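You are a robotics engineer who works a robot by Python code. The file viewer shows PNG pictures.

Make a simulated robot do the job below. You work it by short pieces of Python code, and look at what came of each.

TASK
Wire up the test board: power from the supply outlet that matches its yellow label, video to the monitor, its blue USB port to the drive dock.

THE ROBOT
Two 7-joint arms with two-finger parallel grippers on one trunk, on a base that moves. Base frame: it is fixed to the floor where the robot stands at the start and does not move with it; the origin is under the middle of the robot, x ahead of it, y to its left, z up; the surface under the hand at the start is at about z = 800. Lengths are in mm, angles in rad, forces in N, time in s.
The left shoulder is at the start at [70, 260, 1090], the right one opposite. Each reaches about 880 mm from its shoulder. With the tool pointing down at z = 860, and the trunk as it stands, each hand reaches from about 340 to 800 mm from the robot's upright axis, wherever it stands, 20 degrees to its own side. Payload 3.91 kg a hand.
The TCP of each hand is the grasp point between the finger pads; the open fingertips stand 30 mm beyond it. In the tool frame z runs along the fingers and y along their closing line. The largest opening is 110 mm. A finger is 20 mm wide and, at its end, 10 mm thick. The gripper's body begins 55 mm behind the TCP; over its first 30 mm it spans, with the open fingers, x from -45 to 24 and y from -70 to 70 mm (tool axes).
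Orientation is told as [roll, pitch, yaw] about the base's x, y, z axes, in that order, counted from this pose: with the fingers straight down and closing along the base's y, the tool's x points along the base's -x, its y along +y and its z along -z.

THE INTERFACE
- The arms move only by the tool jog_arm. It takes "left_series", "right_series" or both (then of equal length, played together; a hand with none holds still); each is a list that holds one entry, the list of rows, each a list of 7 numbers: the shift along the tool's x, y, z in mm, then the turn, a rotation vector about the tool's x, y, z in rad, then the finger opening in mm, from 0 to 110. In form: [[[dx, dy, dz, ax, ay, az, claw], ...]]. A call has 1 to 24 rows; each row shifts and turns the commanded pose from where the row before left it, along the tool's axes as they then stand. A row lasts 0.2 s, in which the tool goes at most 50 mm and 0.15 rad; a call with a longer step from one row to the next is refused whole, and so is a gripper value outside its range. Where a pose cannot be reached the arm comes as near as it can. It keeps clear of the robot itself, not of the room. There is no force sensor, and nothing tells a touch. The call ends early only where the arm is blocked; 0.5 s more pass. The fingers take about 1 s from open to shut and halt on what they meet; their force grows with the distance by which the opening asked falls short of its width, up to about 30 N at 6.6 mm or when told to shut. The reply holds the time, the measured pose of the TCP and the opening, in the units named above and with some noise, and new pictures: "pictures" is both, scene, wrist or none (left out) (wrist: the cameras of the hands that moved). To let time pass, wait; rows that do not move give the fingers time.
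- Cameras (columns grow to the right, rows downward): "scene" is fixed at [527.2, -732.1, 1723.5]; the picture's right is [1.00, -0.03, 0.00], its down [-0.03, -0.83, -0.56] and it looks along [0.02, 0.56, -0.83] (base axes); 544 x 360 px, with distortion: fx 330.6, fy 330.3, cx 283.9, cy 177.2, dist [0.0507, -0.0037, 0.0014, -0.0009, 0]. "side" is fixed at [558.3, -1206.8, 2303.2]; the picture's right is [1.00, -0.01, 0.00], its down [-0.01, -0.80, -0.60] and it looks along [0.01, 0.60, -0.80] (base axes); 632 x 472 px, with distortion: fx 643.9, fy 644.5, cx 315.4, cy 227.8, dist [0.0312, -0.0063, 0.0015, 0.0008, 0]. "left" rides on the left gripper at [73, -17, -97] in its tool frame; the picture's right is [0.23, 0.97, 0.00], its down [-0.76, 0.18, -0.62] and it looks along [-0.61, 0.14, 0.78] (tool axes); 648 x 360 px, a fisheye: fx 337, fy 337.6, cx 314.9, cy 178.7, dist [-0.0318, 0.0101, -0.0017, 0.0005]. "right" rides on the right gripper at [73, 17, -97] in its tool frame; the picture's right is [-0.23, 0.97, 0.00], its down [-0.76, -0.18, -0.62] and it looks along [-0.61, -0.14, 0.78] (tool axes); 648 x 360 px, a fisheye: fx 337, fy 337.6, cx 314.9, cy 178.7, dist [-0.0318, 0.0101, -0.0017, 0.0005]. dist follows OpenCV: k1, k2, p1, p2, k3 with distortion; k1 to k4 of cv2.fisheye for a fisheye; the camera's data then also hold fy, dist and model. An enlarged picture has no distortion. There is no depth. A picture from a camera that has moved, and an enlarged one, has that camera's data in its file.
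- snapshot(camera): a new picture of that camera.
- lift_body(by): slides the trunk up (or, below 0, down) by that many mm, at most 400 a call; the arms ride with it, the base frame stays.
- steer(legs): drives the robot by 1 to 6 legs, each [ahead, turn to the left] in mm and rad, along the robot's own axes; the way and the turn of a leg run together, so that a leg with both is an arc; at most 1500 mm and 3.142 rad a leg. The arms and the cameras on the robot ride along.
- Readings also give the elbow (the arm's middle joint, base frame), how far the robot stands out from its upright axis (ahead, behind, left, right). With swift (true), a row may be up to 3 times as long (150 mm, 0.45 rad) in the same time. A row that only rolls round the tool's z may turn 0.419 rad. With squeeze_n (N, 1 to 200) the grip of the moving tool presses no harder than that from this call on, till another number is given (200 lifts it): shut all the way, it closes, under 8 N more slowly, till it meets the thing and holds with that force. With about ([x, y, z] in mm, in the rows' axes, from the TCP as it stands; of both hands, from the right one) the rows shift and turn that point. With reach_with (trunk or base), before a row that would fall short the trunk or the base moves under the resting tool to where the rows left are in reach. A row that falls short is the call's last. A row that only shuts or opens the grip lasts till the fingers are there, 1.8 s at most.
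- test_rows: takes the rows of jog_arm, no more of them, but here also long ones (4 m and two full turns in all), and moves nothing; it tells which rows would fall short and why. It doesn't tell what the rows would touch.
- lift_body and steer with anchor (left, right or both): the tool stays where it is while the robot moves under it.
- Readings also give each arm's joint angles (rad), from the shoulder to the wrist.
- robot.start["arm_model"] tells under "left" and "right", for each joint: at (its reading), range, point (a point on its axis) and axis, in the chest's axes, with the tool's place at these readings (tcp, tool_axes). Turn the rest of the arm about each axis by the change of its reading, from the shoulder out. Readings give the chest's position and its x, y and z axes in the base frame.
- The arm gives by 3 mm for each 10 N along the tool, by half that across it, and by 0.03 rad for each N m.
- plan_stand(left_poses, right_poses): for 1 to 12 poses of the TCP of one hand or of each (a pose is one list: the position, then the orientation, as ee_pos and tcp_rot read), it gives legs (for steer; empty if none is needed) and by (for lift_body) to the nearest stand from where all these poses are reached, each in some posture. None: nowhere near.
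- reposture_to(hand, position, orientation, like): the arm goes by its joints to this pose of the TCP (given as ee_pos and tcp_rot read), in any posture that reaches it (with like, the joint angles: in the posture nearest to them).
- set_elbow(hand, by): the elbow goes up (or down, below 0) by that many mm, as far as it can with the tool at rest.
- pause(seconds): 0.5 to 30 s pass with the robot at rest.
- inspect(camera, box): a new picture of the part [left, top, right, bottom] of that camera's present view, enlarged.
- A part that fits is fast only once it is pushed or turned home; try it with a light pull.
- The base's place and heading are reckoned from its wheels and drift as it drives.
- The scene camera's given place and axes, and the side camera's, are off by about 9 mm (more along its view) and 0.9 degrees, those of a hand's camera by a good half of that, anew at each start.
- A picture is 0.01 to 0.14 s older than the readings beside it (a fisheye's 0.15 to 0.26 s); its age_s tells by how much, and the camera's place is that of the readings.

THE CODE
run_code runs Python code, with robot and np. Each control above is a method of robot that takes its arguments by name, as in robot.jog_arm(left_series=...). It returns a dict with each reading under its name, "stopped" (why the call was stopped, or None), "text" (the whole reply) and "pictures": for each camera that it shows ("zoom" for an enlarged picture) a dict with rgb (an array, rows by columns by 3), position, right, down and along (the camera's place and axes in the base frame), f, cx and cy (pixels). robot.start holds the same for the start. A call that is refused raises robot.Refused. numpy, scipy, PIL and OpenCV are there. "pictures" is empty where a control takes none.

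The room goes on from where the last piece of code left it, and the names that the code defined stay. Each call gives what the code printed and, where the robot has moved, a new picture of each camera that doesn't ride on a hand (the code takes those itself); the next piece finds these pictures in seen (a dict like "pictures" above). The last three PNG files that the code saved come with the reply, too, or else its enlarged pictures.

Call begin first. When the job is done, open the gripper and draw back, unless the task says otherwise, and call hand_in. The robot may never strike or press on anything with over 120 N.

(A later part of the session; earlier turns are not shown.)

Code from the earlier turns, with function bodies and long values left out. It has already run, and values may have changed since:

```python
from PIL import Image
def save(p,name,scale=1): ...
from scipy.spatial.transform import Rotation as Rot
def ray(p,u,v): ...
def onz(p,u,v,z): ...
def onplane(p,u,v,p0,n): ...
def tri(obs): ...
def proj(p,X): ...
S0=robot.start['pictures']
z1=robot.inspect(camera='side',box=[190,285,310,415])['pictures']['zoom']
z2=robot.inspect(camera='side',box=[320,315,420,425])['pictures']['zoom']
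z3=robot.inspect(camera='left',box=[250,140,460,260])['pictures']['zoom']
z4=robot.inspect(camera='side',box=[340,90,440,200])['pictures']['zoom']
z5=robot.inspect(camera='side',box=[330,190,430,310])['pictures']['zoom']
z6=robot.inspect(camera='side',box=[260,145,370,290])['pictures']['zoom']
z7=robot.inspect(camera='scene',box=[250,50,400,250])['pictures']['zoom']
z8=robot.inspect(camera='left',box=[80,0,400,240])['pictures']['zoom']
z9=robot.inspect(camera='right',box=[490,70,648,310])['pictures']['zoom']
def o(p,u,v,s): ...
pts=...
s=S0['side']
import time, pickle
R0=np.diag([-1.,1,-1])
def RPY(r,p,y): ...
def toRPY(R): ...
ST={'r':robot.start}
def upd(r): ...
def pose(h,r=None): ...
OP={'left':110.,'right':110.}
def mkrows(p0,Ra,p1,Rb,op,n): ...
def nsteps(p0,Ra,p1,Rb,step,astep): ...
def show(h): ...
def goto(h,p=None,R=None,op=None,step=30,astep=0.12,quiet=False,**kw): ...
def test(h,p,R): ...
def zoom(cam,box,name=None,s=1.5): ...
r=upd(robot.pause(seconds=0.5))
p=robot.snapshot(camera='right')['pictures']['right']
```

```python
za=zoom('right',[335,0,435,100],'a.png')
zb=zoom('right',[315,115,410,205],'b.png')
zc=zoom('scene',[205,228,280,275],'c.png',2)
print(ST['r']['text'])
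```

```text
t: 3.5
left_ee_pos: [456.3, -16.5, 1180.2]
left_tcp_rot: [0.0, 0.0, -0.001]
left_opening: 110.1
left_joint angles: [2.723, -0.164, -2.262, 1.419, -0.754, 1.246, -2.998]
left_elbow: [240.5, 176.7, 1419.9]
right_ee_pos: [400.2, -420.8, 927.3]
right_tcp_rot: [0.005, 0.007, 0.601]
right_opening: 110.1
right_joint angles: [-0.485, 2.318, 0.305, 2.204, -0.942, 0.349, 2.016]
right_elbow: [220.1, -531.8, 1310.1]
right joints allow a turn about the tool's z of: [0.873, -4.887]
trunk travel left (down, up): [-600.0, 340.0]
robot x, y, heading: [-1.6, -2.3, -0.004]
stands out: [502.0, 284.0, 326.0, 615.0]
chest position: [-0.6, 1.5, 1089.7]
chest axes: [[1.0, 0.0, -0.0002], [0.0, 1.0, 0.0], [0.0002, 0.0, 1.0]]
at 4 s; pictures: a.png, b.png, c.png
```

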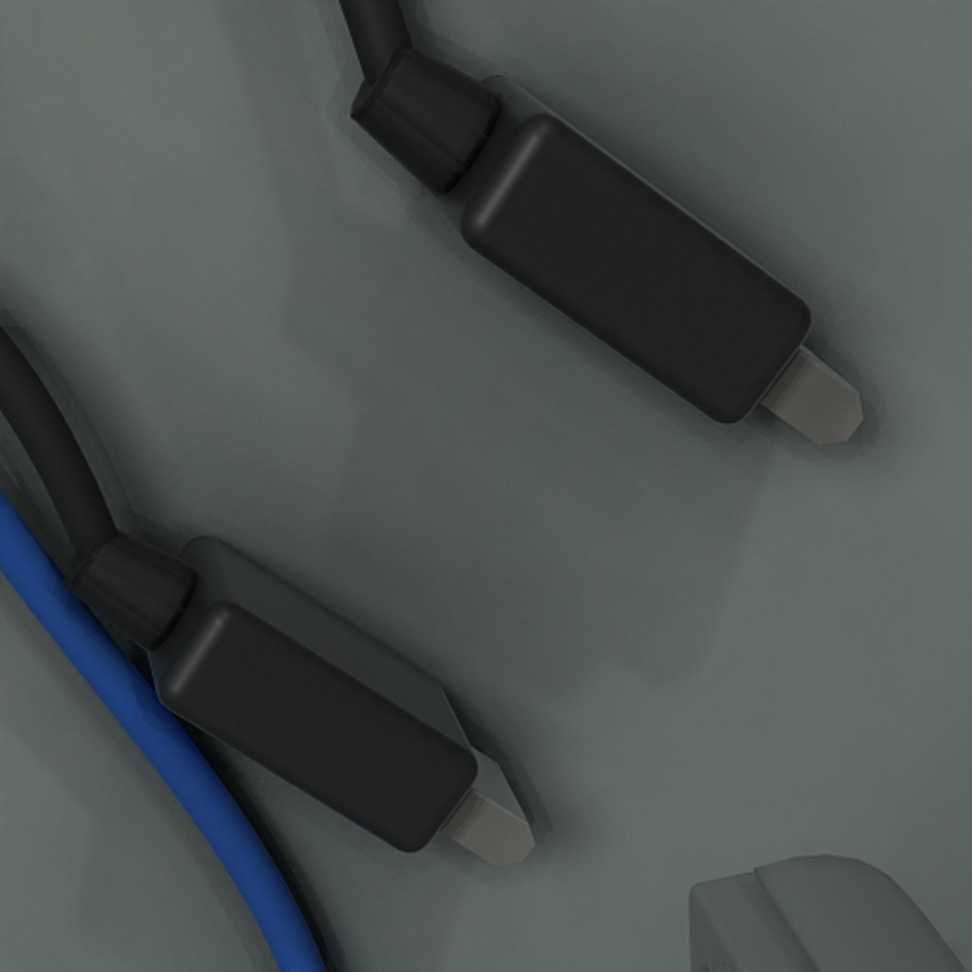

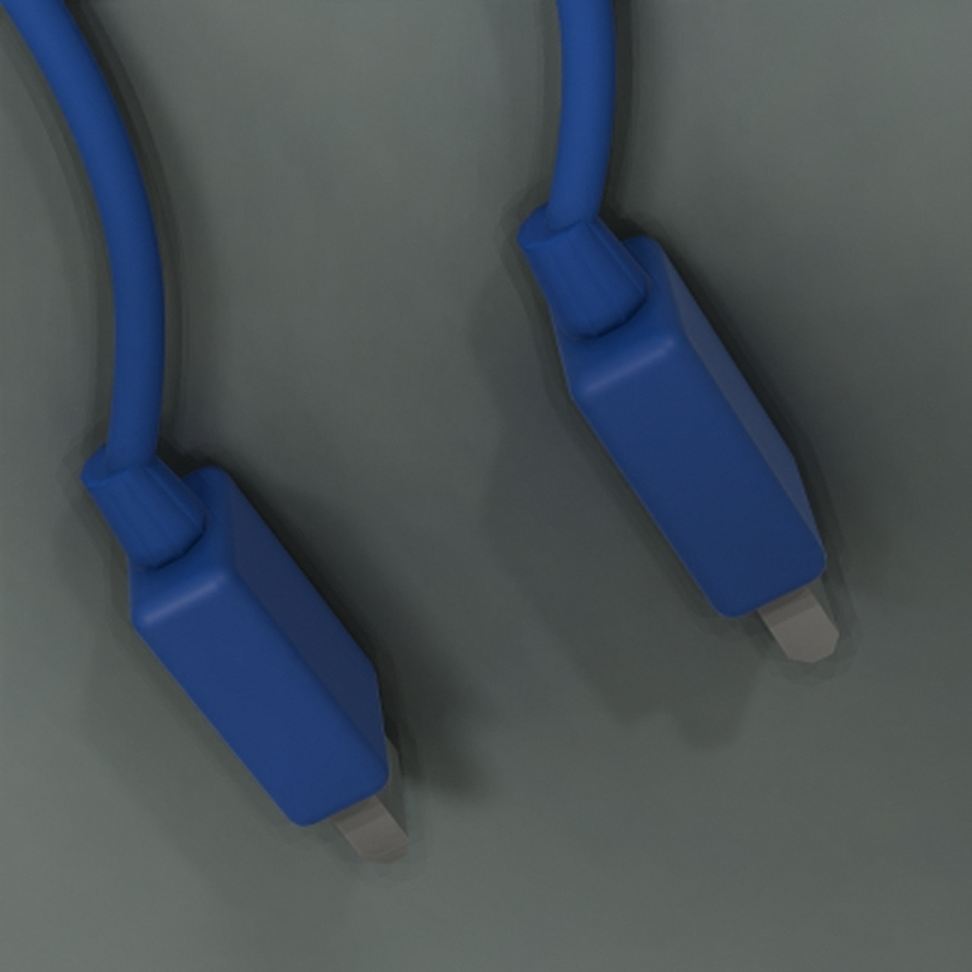

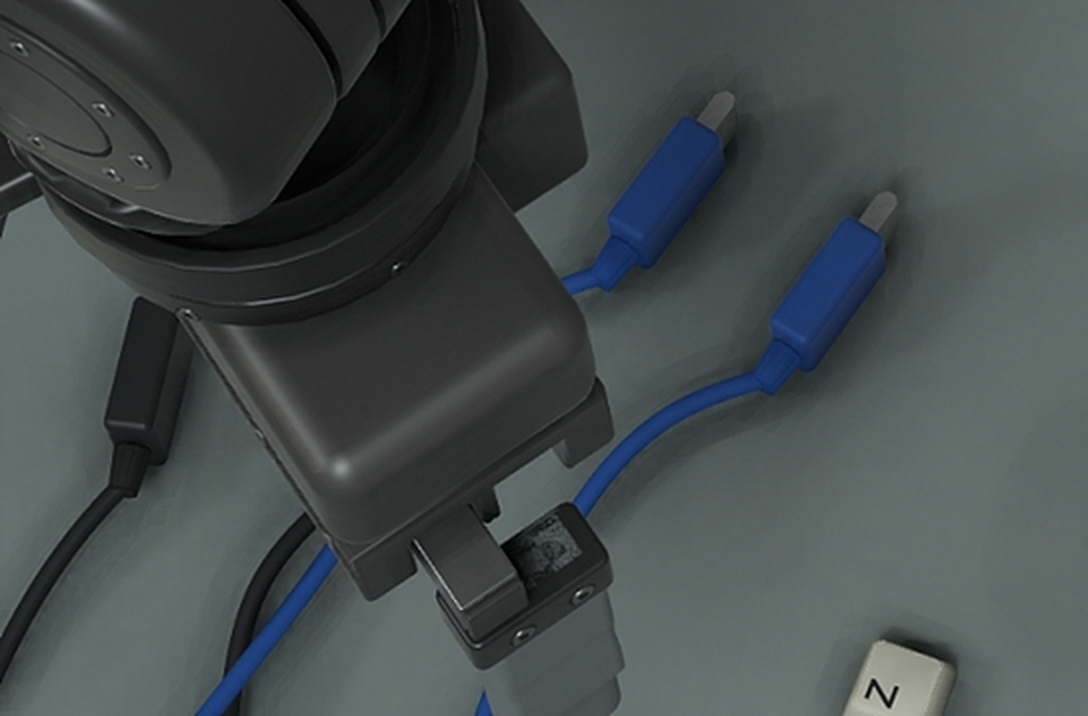

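```python
print(onz(*o(z6,0,518,2),0),onz(*o(z6,148,531,2),0))
print(onz(*o(z7,0,493,2.5),0),onz(*o(z7,245,515,2.5),0))
s=robot.snapshot(camera='side')['pictures']['side']; save(s,'a.png',2)
p=robot.snapshot(camera='left')['pictures']['left']
print(onz(p,445,0,800),onz(p,565,98,800),onz(p,507,180,800))
```

```text
[137.79  537.683   0.   ] [240.182 525.568   0.   ]
[-154.118  597.796   -0.   ] [204.196 547.181  -0.   ]
[391.794 161.807 800.   ] [456.373 470.314 800.   ] [666.118 441.978 800.   ]
at 4 s; pictures: a.png
```

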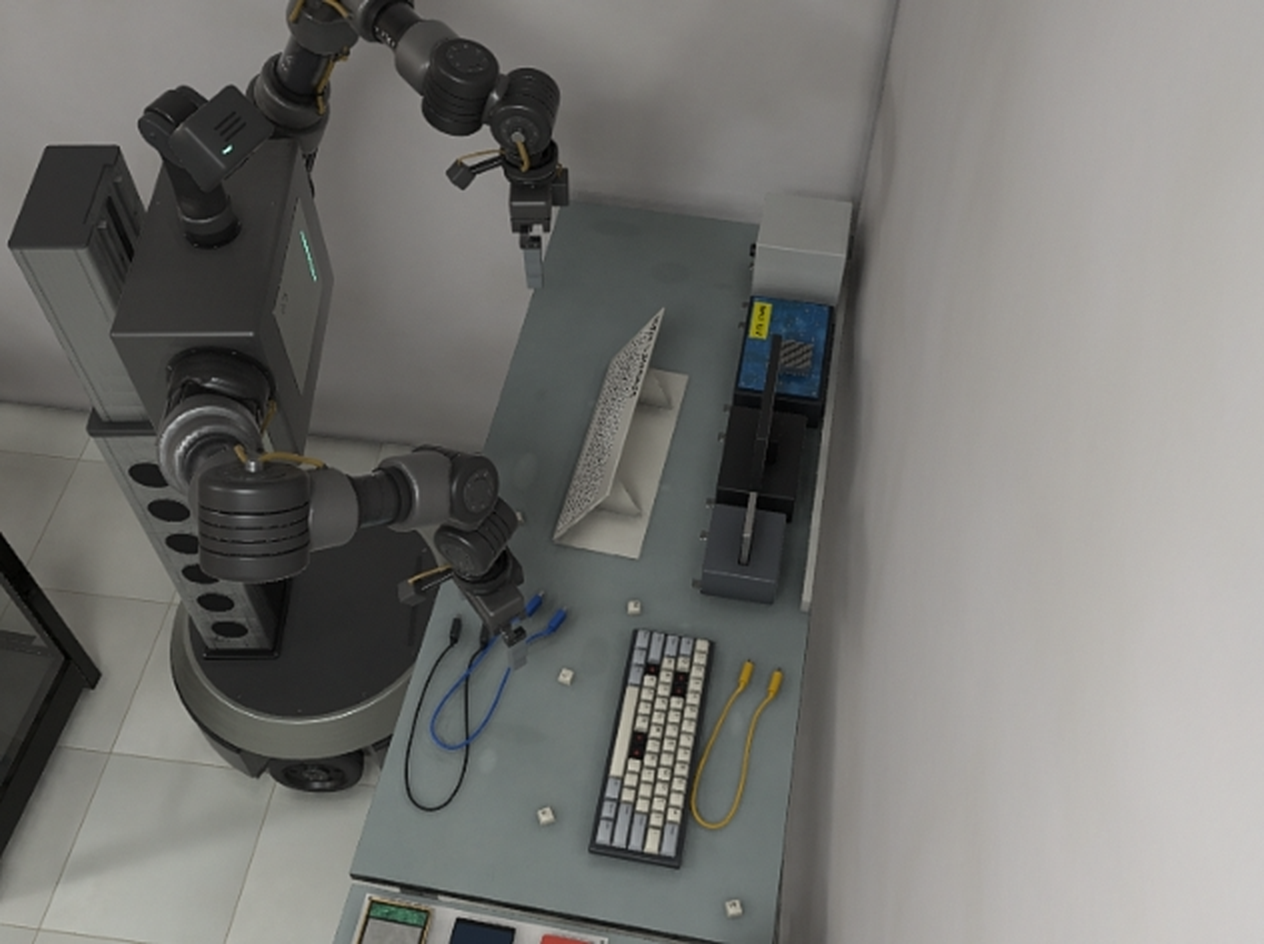

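```python
AM=robot.start['arm_model']
def fk(h,q,r=None,pts=False):
    r=r or ST['r']; m=AM[h]; C=np.array(r['chest axes']).T; c=np.array(r['chest position'])
    R=np.eye(3);t=np.zeros(3);P=[]
    for i in range(7):
        a=np.array(m['axis'][i]);a/=np.linalg.norm(a);p=np.array(m['point'][i])
        P.append(c+C@(R@p+t))
        Ri=Rot.from_rotvec(a*(q[i]-m['at'][i])).as_matrix()
        t=R@(p-Ri@p)+t; R=R@Ri
    X=c+C@(R@np.array(m['tcp'])+t); RR=C@R@np.array(m['tool_axes']).T
    return (X,RR,np.array(P)) if pts else (X,RR)
for h in ['left','right']:
    X,RR,P=fk(h,ST['r'][h+'_joint angles'],pts=True); print(X,toRPY(RR));print(P, np.linalg.norm(np.diff(P,axis=0),axis=1))
for p,R in [([560,200,1050],RPY(0,0,0)),([560,200,1050],RPY(0,-0.4,-0.2)),([600,260,950],RPY(0,-0.5,-0.2)),([755,244,858],RPY(0,0,-0.2))]:
    print(p,test('left',p,R))
print(robot.plan_stand(left_poses=[[755,244,858,0,0,-0.2],[740,170,858,0,0,-0.2]],right_poses=[[745,-450,835,0,0,1.2]])['text'])
```

```text
[ 455.985  -15.246 1179.686] [0.001 0.    0.   ]
[[  69.3    189.6   1089.686]
 [  69.3    261.9   1089.686]
 [ 114.819  243.389 1192.057]
 [ 237.544  176.628 1419.167]
 [ 383.222   -4.849 1394.51 ]
 [ 456.002  -15.331 1369.686]
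 [ 455.997  -15.306 1314.686]] [ 72.3   113.554 266.641 234.017  77.608  55.   ]
[ 398.521 -418.811  927.721] [0.003 0.006 0.601]
[[  69.3   -186.    1089.786]
 [  69.289 -258.4   1089.789]
 [ 105.255 -341.619 1158.117]
 [ 218.506 -529.587 1309.642]
 [ 377.456 -405.261 1190.775]
 [ 399.85  -418.642 1117.716]
 [ 399.466 -418.691 1062.717]] [ 72.4   113.524 266.679 234.204  77.577  55.   ]
[560, 200, 1050] left hand would fall short: row 4, 5, 6, 7 (row 4: joint 3, 7 at its end (1 is at the shoulder); short by 15.0 mm and 0.0 rad; another posture of the arm reaches the last pose; with reach_with the robot looks for a place from which the rows are in reach)
[560, 200, 1050] left hand would fall short: row 4, 5, 6, 7 (row 4: joint 3, 7 at its end (1 is at the shoulder); short by 20.0 mm and 0.035 rad; another posture of the arm reaches the last pose; with reach_with the robot looks for a place from which the rows are in reach)
[600, 260, 950] left hand would fall short: row 4, 5, 6, 7, 8, 9 (row 4: joint 3, 7 at its end (1 is at the shoulder); short by 11.0 mm and 0.017 rad; another posture of the arm reaches the last pose; with reach_with the robot looks for a place from which the rows are in reach)
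[755, 244, 858] left hand would fall short: row 4, 5, 6, 7, 8, 9, 10, 11, 12 (row 4: joint 3, 7 at its end (1 is at the shoulder); short by 33.0 mm and 0.017 rad; another posture of the arm reaches the last pose; with reach_with the robot looks for a place from which the rows are in reach)
legs: [[0.0, -0.464], [167.7, 0.0], [0.0, 0.464]]
by: 0.0
at 4 s; pictures: scene, side
```

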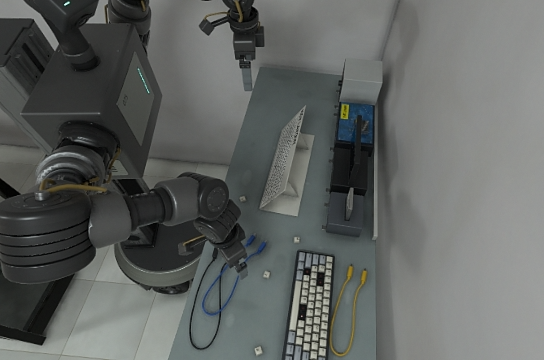

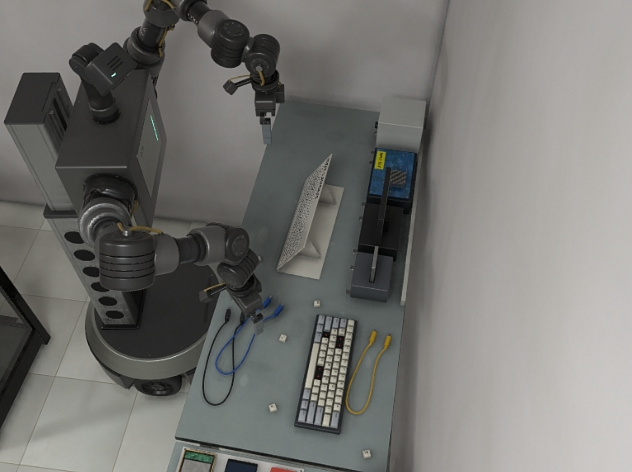

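```python
from scipy.optimize import least_squares
def fake(x=0,y=0,th=0,z=1089.7):
    c,s=np.cos(th),np.sin(th); return {'chest position':[x,y,z],'chest axes':[[c,s,0],[-s,c,0],[0,0,1]]}
def ik(h,p,R,q0,r=None,w=0.02):
    lim=np.array(AM[h]['range']);q0=np.clip(q0,lim[:,0]+1e-3,lim[:,1]-1e-3)
    def f(q):
        X,RR=fk(h,q,r); return np.r_[(X-p),300*Rot.from_matrix(RR@R.T).as_rotvec(),w*(q-q0)]
    s=least_squares(f,q0,bounds=(lim[:,0],lim[:,1]),max_nfev=60); return s.x,np.linalg.norm(s.fun[:6])
def enum(h,p,R,r=None,n=40,seed=0):
    lim=np.array(AM[h]['range']);rs=np.random.RandomState(seed);out=[]
    for i in range(n):
        q,e=ik(h,np.array(p,float),R,rs.uniform(lim[:,0],lim[:,1]),r)
        if e<1:
            P=fk(h,q,r,True)[2]; out.append((q,P[3],np.min(np.minimum(q-lim[:,0],lim[:,1]-q))))
    out.sort(key=lambda a:a[0][0]); return out
t0=time.time()
for p,R,r in [([560,150,1100],RPY(0,0,-0.2),fake()),([755,244,858],RPY(0,0,-0.2),fake(130,-60,0))]:
    print(p)
    for q,e,m in enum('left',p,R,r): print(q.round(2),e.round(),round(m,2))
print(time.time()-t0)
```

```text
[560, 150, 1100]
[ 2.33  0.16 -2.07  1.31 -1.47  0.81  2.37] [ 355.  292. 1338.] 0.0
[ 2.33  0.16 -2.07  1.31 -1.47  0.81  2.37] [ 355.  292. 1338.] 0.0
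[ 2.33  0.16 -2.07  1.31 -1.47  0.81  2.37] [ 355.  292. 1338.] 0.0
[ 2.39  0.13 -2.21  1.36 -1.3   0.89  2.45] [ 341.  286. 1354.] 0.17
[ 2.55  0.04 -2.57  1.48 -0.73  1.04  2.76] [ 304.  260. 1389.] 0.0
[755, 244, 858]
[ 1.74  0.49 -1.83  1.19 -1.47  0.21  2.06] [ 544.  351. 1141.] 0.0
[ 1.74  0.49 -1.83  1.19 -1.47  0.21  2.06] [ 544.  351. 1141.] 0.0
[ 1.78  0.48 -1.92  1.21 -1.4   0.26  2.09] [ 543.  350. 1152.] 0.06
[ 1.83 -0.31  2.02  1.25  1.3   0.35 -2.7 ] [ 560.  111. 1170.] 0.09
[ 1.84  0.47 -2.05  1.25 -1.31  0.34  2.14] [ 542.  346. 1168.] 0.16
[ 1.95 -0.25  2.31  1.33  1.02  0.5  -2.85] [ 553.  128. 1208.] 0.15
6.1133246421813965
at 4 s; pictures: none, as the robot has not moved
```

```python
print(test('right',[190,-580,930],RPY(0,-0.15,0.7)))
goto('right',[190,-580,930],RPY(0,-0.15,0.7))
p=robot.snapshot(camera='right')['pictures']['right']; save(p,'a.png',2)
```

```text
every row is in reach
right t 5.9 [186.1, -579.8, 933.8] [0.001, -0.155, 0.697] op 110.1 q [0.796, 2.265, -0.977, 2.262, -1.077, 0.391, 1.122] elb [-78.9, -569.1, 1256.9]
at 6 s; pictures: scene, side, a.png
```

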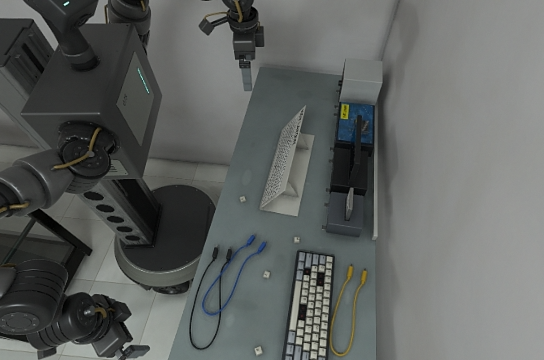

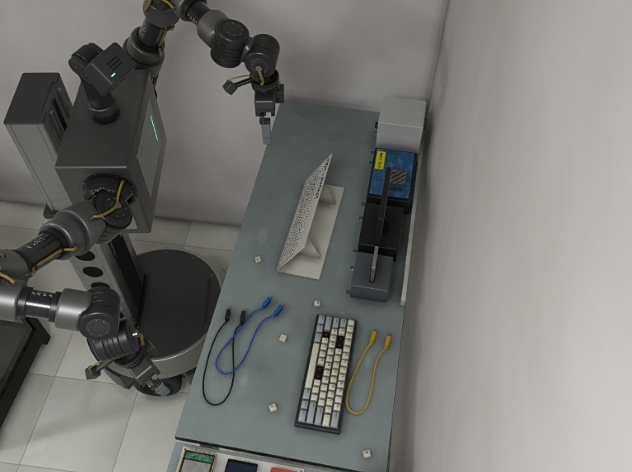

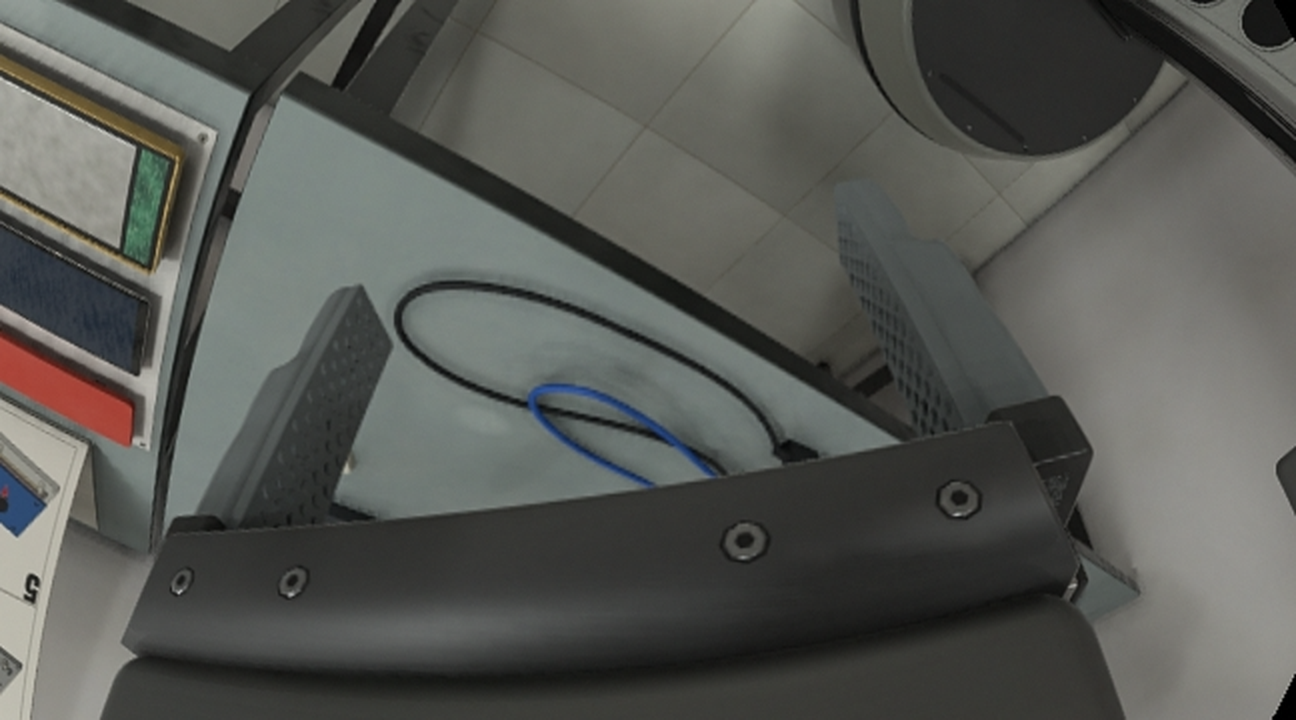

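```python
goto('right',[330,-500,1050],RPY(0,0,0.5))
q,e=ik('left',np.array([480,200,1160.]),RPY(0,0,-0.4),np.array([2.45,0.2,-2.2,1.6,-1.1,0.9,2.3]));print(q,e,fk('left',q,pts=True)[2][3])
qa=np.array(ST['r']['left_joint angles'])
for s_ in np.linspace(0,1,6):
    X,RR,P=fk('left',qa+(q-qa)*s_,pts=True);print(X,P[3])
```

```text
right t 7.8 [333.2, -500.4, 1046.1] [-0.006, -0.002, 0.503] op 110.1 q [0.052, 2.33, 0.01, 2.135, -1.161, 0.656, 1.756] elb [87.3, -534.7, 1354.1]
[ 2.652  0.286 -2.263  1.648 -1.249  0.991  2.321] 1.4428146941747567e-05 [ 259.38   342.365 1406.782]
[ 454.813  -18.436 1179.634] [ 236.181  173.199 1419.133]
[ 467.454   22.55  1182.337] [ 243.445  206.74  1422.34 ]
[ 476.608   65.539 1181.508] [ 249.522  240.702 1422.665]
[ 481.91   109.87  1177.315] [ 254.281  274.811 1420.138]
[ 483.098  154.898 1170.027] [ 257.602  308.791 1414.816]
[ 480.  200. 1160.] [ 259.38   342.365 1406.782]
at 8 s; pictures: scene, side
```

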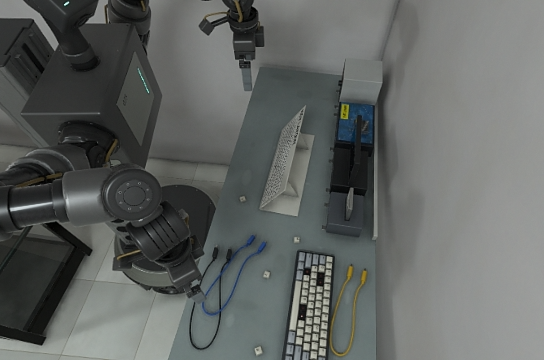

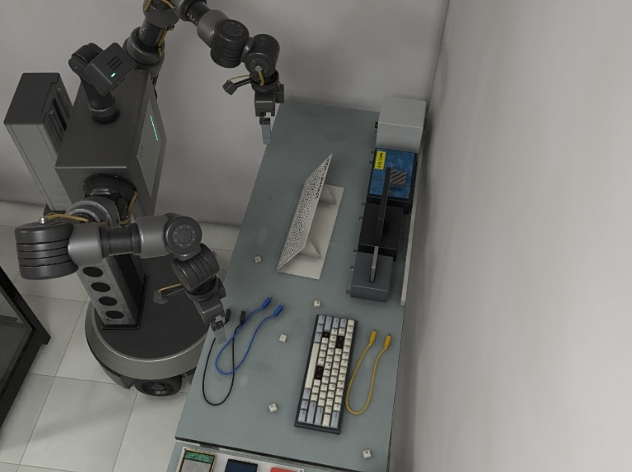

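```python
SIGN=np.array([[462.6,-231.5,805],[543.9,100,803],[621,84,941],[541,-253,943]])
CAL={'left':[],'right':[]}
def fresh(): return upd(robot.pause(seconds=0.5))
def boxof(h,X,m=8):
    p=robot.snapshot(camera=h)['pictures'][h]; uv=proj(p,X)
    l,t=np.maximum(uv.min(0)-m,0); r,b=np.minimum(uv.max(0)+m,[648,360]); return [l,t,r,b]
def calview(h,X=None):
    X=SIGN if X is None else X
    r=fresh(); z=zoom(h,boxof(h,X)); CAL[h].append((z,pose(h),r)); return z
def sheet(zs,name,w=4,sz=400):
    n=len(zs);H=(n+w-1)//w;im=Image.new('RGB',(w*sz,H*sz))
    for i,z in enumerate(zs): im.paste(Image.fromarray(z['rgb']).resize((sz,sz),Image.LANCZOS),((i%w)*sz,(i//w)*sz))
    im.save(name)
zs=[calview('left')]
for p,R in [([440,-100,1080],RPY(0,0,0.3)),([480,-180,1080],RPY(0,0,0.9)),([420,-120,1030],RPY(0.0,-0.3,0.4))]:
    t=test('left',p,R);print(t)
    if 'every' in t: goto('left',p,R); zs.append(calview('left'))
sheet(zs,'a.png')
```

```text
left hand would fall short: row 3 (row 3: the arm would meet the robot's body; short by 7.0 mm and 0.017 rad; another posture of the arm reaches the last pose; with reach_with the robot looks for a place from which the rows are in reach)
left hand would fall short: row 3, 4, 5, 6, 7 (row 3: the arm would meet the robot's body; short by 18.0 mm and 0.087 rad; no clear posture reaches the last pose from here; it does with the tool turned by [-0.332, -0.419, 0.0] rad about the base axes; with reach_with the robot looks for a place from which the rows are in reach)
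left hand would fall short: row 4, 5 (row 4: the arm would meet the robot's body; short by 30.0 mm and 0.087 rad; no clear posture reaches the last pose from here; it does with the base 200.0 mm ahead and 0.0 to the left and the trunk moved by -300.0; it does with the tool turned by [-0.227, -0.105, -0.07] rad about the base axes; with reach_with the robot looks for a place from which the rows are in reach)
at 8 s; pictures: scene, side, a.png
```

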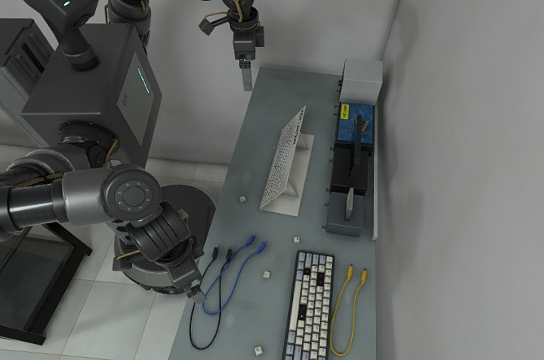

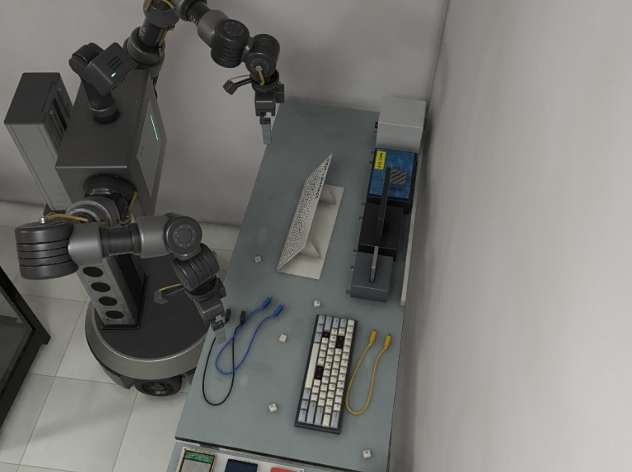

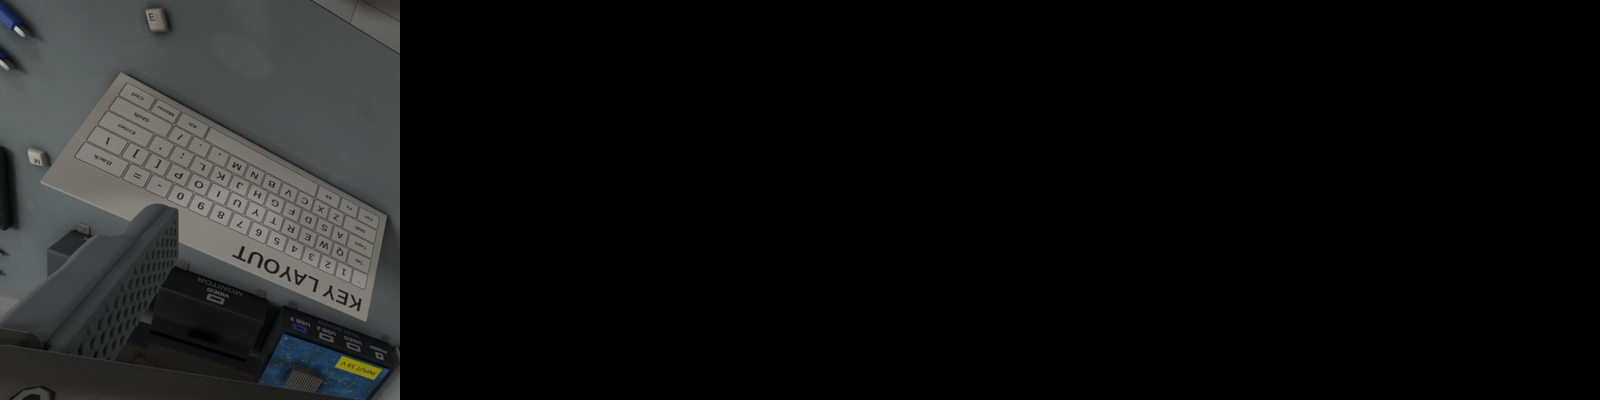

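```python
r=upd(robot.reposture_to(hand='left',position=[480,200,1160],orientation=[0,0,-0.4],like=[float(v) for v in q]));show('left')
def trygo(h,p,R,**kw):
    t=test(h,p,R)
    if 'every' in t: goto(h,p,R,**kw); return True
    print(p,t); return False
zs=[]
for p,R in [([470,120,1100],RPY(0,0,-0.7)),([520,100,1080],RPY(0,0,-1.2)),([620,60,1090],RPY(0,0.0,-2.0)),([520,60,1060],RPY(0.0,0.25,-1.0)),([480,60,1020],RPY(0.0,-0.35,-0.7)),([490,40,1040],RPY(-0.3,-0.1,-0.6))]:
    if trygo('left',p,R): zs.append(calview('left'))
sheet(zs,'a.png')
```

```text
left t 14.5 [480.3, 200.0, 1159.9] [-0.003, 0.0, -0.403] op 110.1 q [2.639, 0.297, -2.231, 1.649, -1.283, 0.977, 2.314] elb [265.9, 348.1, 1404.2]
left t 15.9 [470.5, 120.4, 1097.9] [0.002, 0.005, -0.698] op 110.1 q [2.512, 0.218, -2.084, 1.772, -1.129, 0.843, 2.37] elb [303.4, 312.9, 1384.2]
left t 17.9 [519.7, 98.5, 1080.7] [-0.001, -0.001, -1.196] op 110.1 q [2.468, 0.098, -2.227, 1.593, -1.012, 0.88, 1.82] elb [320.1, 273.3, 1373.4]
left t 20.3 [617.9, 61.7, 1091.4] [-0.002, -0.002, -2.009] op 110.1 q [2.32, -0.227, -2.571, 0.948, -0.97, 1.246, 0.742] elb [355.7, 155.4, 1319.3]
left t 23.0 [522.3, 57.6, 1059.2] [0.005, 0.249, -0.996] op 110.1 q [2.382, -0.23, -2.356, 1.272, -1.272, 1.112, 1.747] elb [338.0, 154.4, 1338.6]
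left t 25.3 [478.9, 60.5, 1019.3] [-0.001, -0.354, -0.698] op 110.1 q [2.251, 0.318, -1.843, 2.054, -1.04, 0.234, 2.688] elb [362.3, 351.6, 1315.8]
left t 27.0 [490.5, 40.8, 1040.4] [-0.302, -0.101, -0.603] op 110.1 q [2.175, 0.283, -1.822, 1.712, -1.054, 0.675, 2.564] elb [378.2, 336.5, 1292.5]
at 27 s; pictures: scene, side, a.png
```

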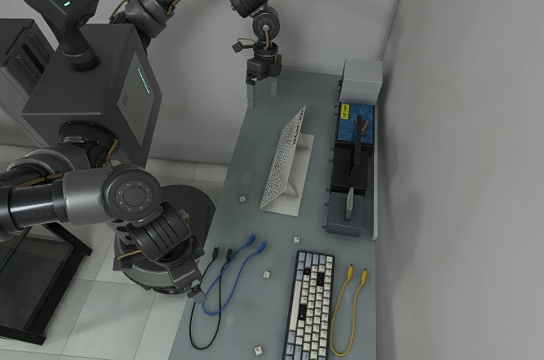

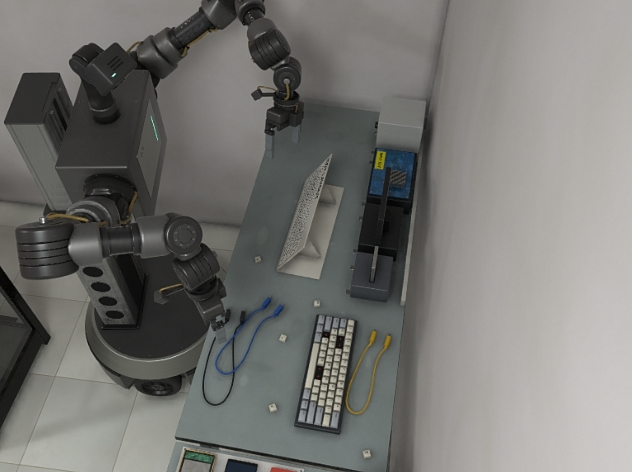

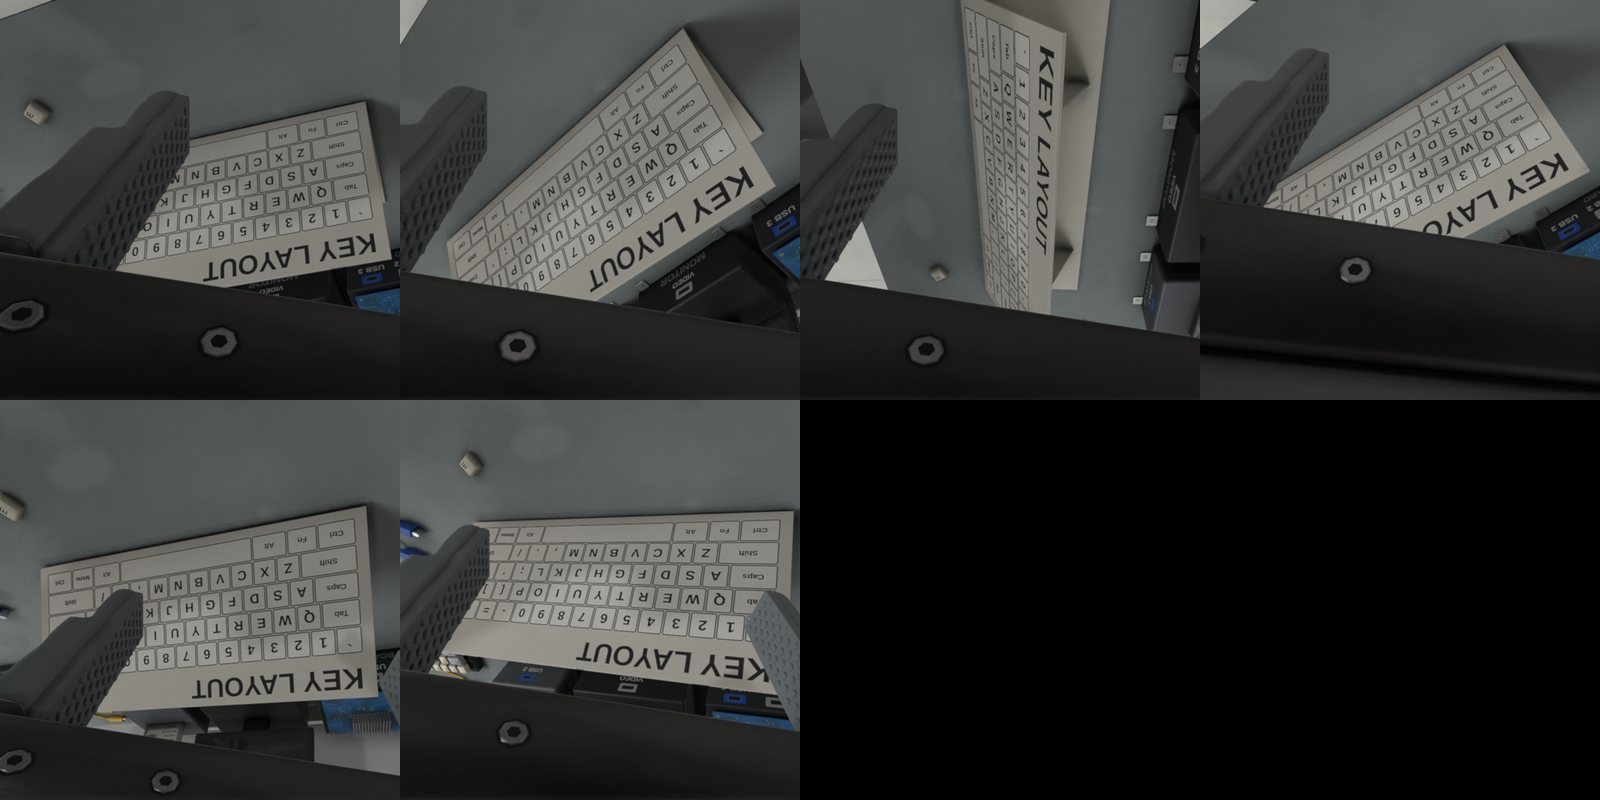

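```python
zs=[]
for p,R in [([500,40,1060],RPY(0.25,-0.25,-1.0)),([560,60,1060],RPY(0.3,-0.3,-1.6)),([450,60,1180],RPY(-0.2,0.0,-0.7))]:
    if trygo('left',p,R): zs.append(calview('left'))
PV={}
trygo('left',[560,220,1050],RPY(0,-0.2,-0.5))
trygo('left',[650,240,930],RPY(0,-0.45,-0.4))
r=fresh();p=robot.snapshot(camera='left')['pictures']['left']; save(p,'b.png',2)
sheet(zs,'a.png')
```

```text
left t 29.2 [498.6, 40.6, 1059.6] [0.251, -0.244, -1.002] op 110.1 q [2.382, 0.134, -1.906, 1.873, -1.112, 0.354, 2.367] elb [337.6, 284.8, 1360.1]
left t 31.3 [561.4, 58.1, 1062.1] [0.298, -0.304, -1.598] op 110.1 q [2.299, 0.293, -1.984, 1.735, -0.904, 0.38, 1.6] elb [356.6, 340.0, 1325.2]
left t 34.2 [451.9, 60.6, 1180.7] [-0.199, 0.0, -0.697] op 110.1 q [2.548, 0.14, -1.986, 1.501, -1.227, 1.138, 2.278] elb [292.3, 285.1, 1399.8]
left t 36.9 [558.3, 223.3, 1050.5] [0.003, -0.2, -0.499] op 110.1 q [2.365, 0.476, -2.155, 1.731, -1.114, 0.525, 2.307] elb [325.9, 412.4, 1326.3]
left t 38.7 [649.9, 238.8, 925.9] [0.0, -0.445, -0.403] op 110.1 q [2.059, 0.55, -2.183, 1.641, -0.843, 0.106, 2.29] elb [373.3, 435.9, 1232.3]
at 39 s; pictures: scene, side, b.png, a.png
```

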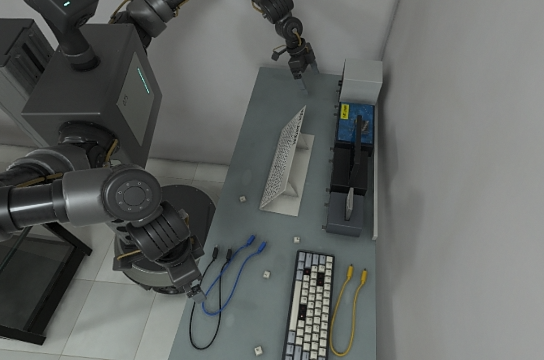

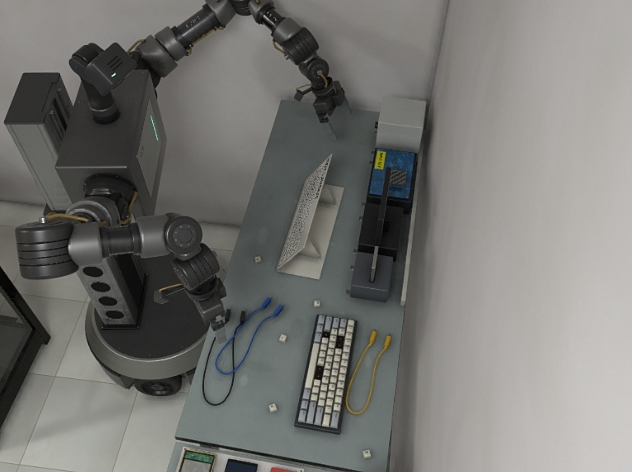

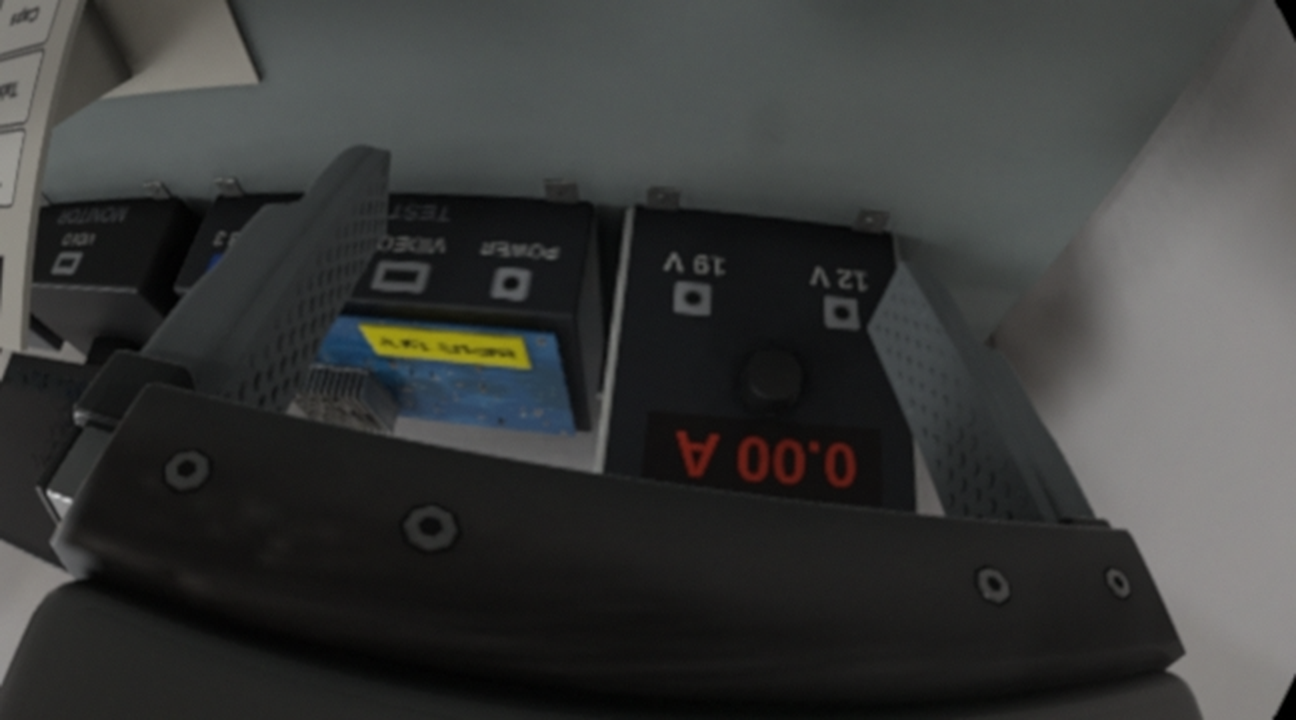

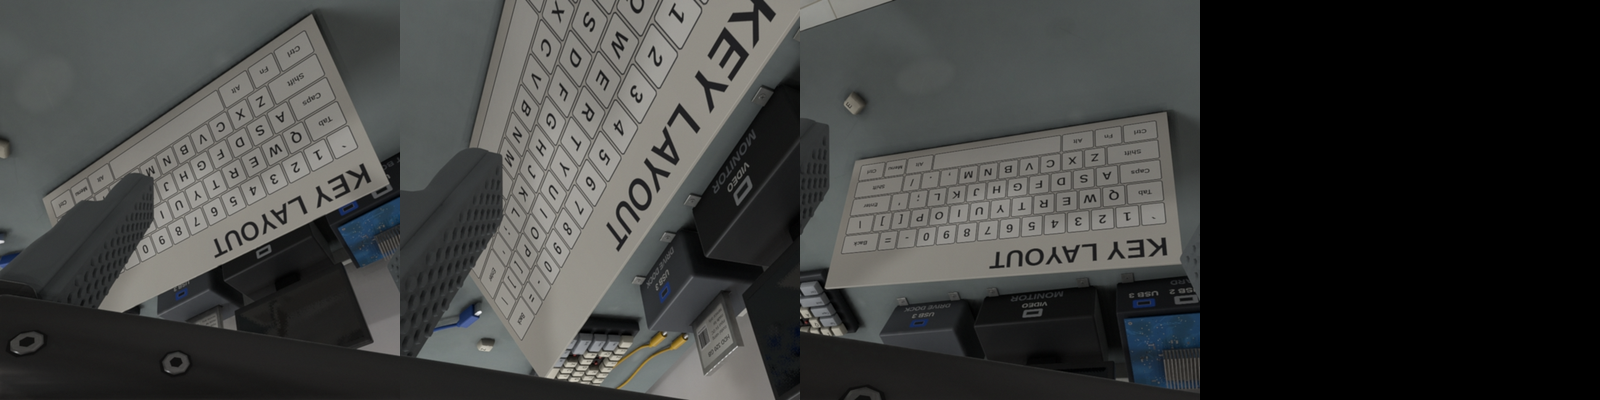

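```python
PV['a']=(zoom('left',[175,85,295,175],'a.png'),pose('left'))
PV['b']=(zoom('left',[310,85,450,215],'b.png'),pose('left'))
g1=zoom('side',[270,30,370,150],'c.png',2)
print(ST['r']['text'])
```

```text
t: 39.2
left_ee_pos: [650.0, 238.7, 925.8]
left_tcp_rot: [0.0, -0.445, -0.403]
left_opening: 110.1
left_joint angles: [2.059, 0.55, -2.183, 1.641, -0.845, 0.106, 2.292]
left_elbow: [373.3, 435.9, 1232.3]
right_ee_pos: [332.5, -500.0, 1046.3]
right_tcp_rot: [-0.006, -0.002, 0.504]
right_opening: 110.1
right_joint angles: [0.052, 2.33, 0.01, 2.135, -1.161, 0.656, 1.756]
right_elbow: [89.8, -535.0, 1350.5]
trunk travel left (down, up): [-600.0, 340.0]
robot x, y, heading: [-1.6, -2.3, -0.004]
stands out: [695.0, 284.0, 519.0, 616.0]
chest position: [-0.7, 0.1, 1089.3]
chest axes: [[1.0, 0.0, 0.0], [0.0, 1.0, 0.0001], [0.0, -0.0001, 1.0]]
at 39 s; pictures: a.png, b.png, c.png
```

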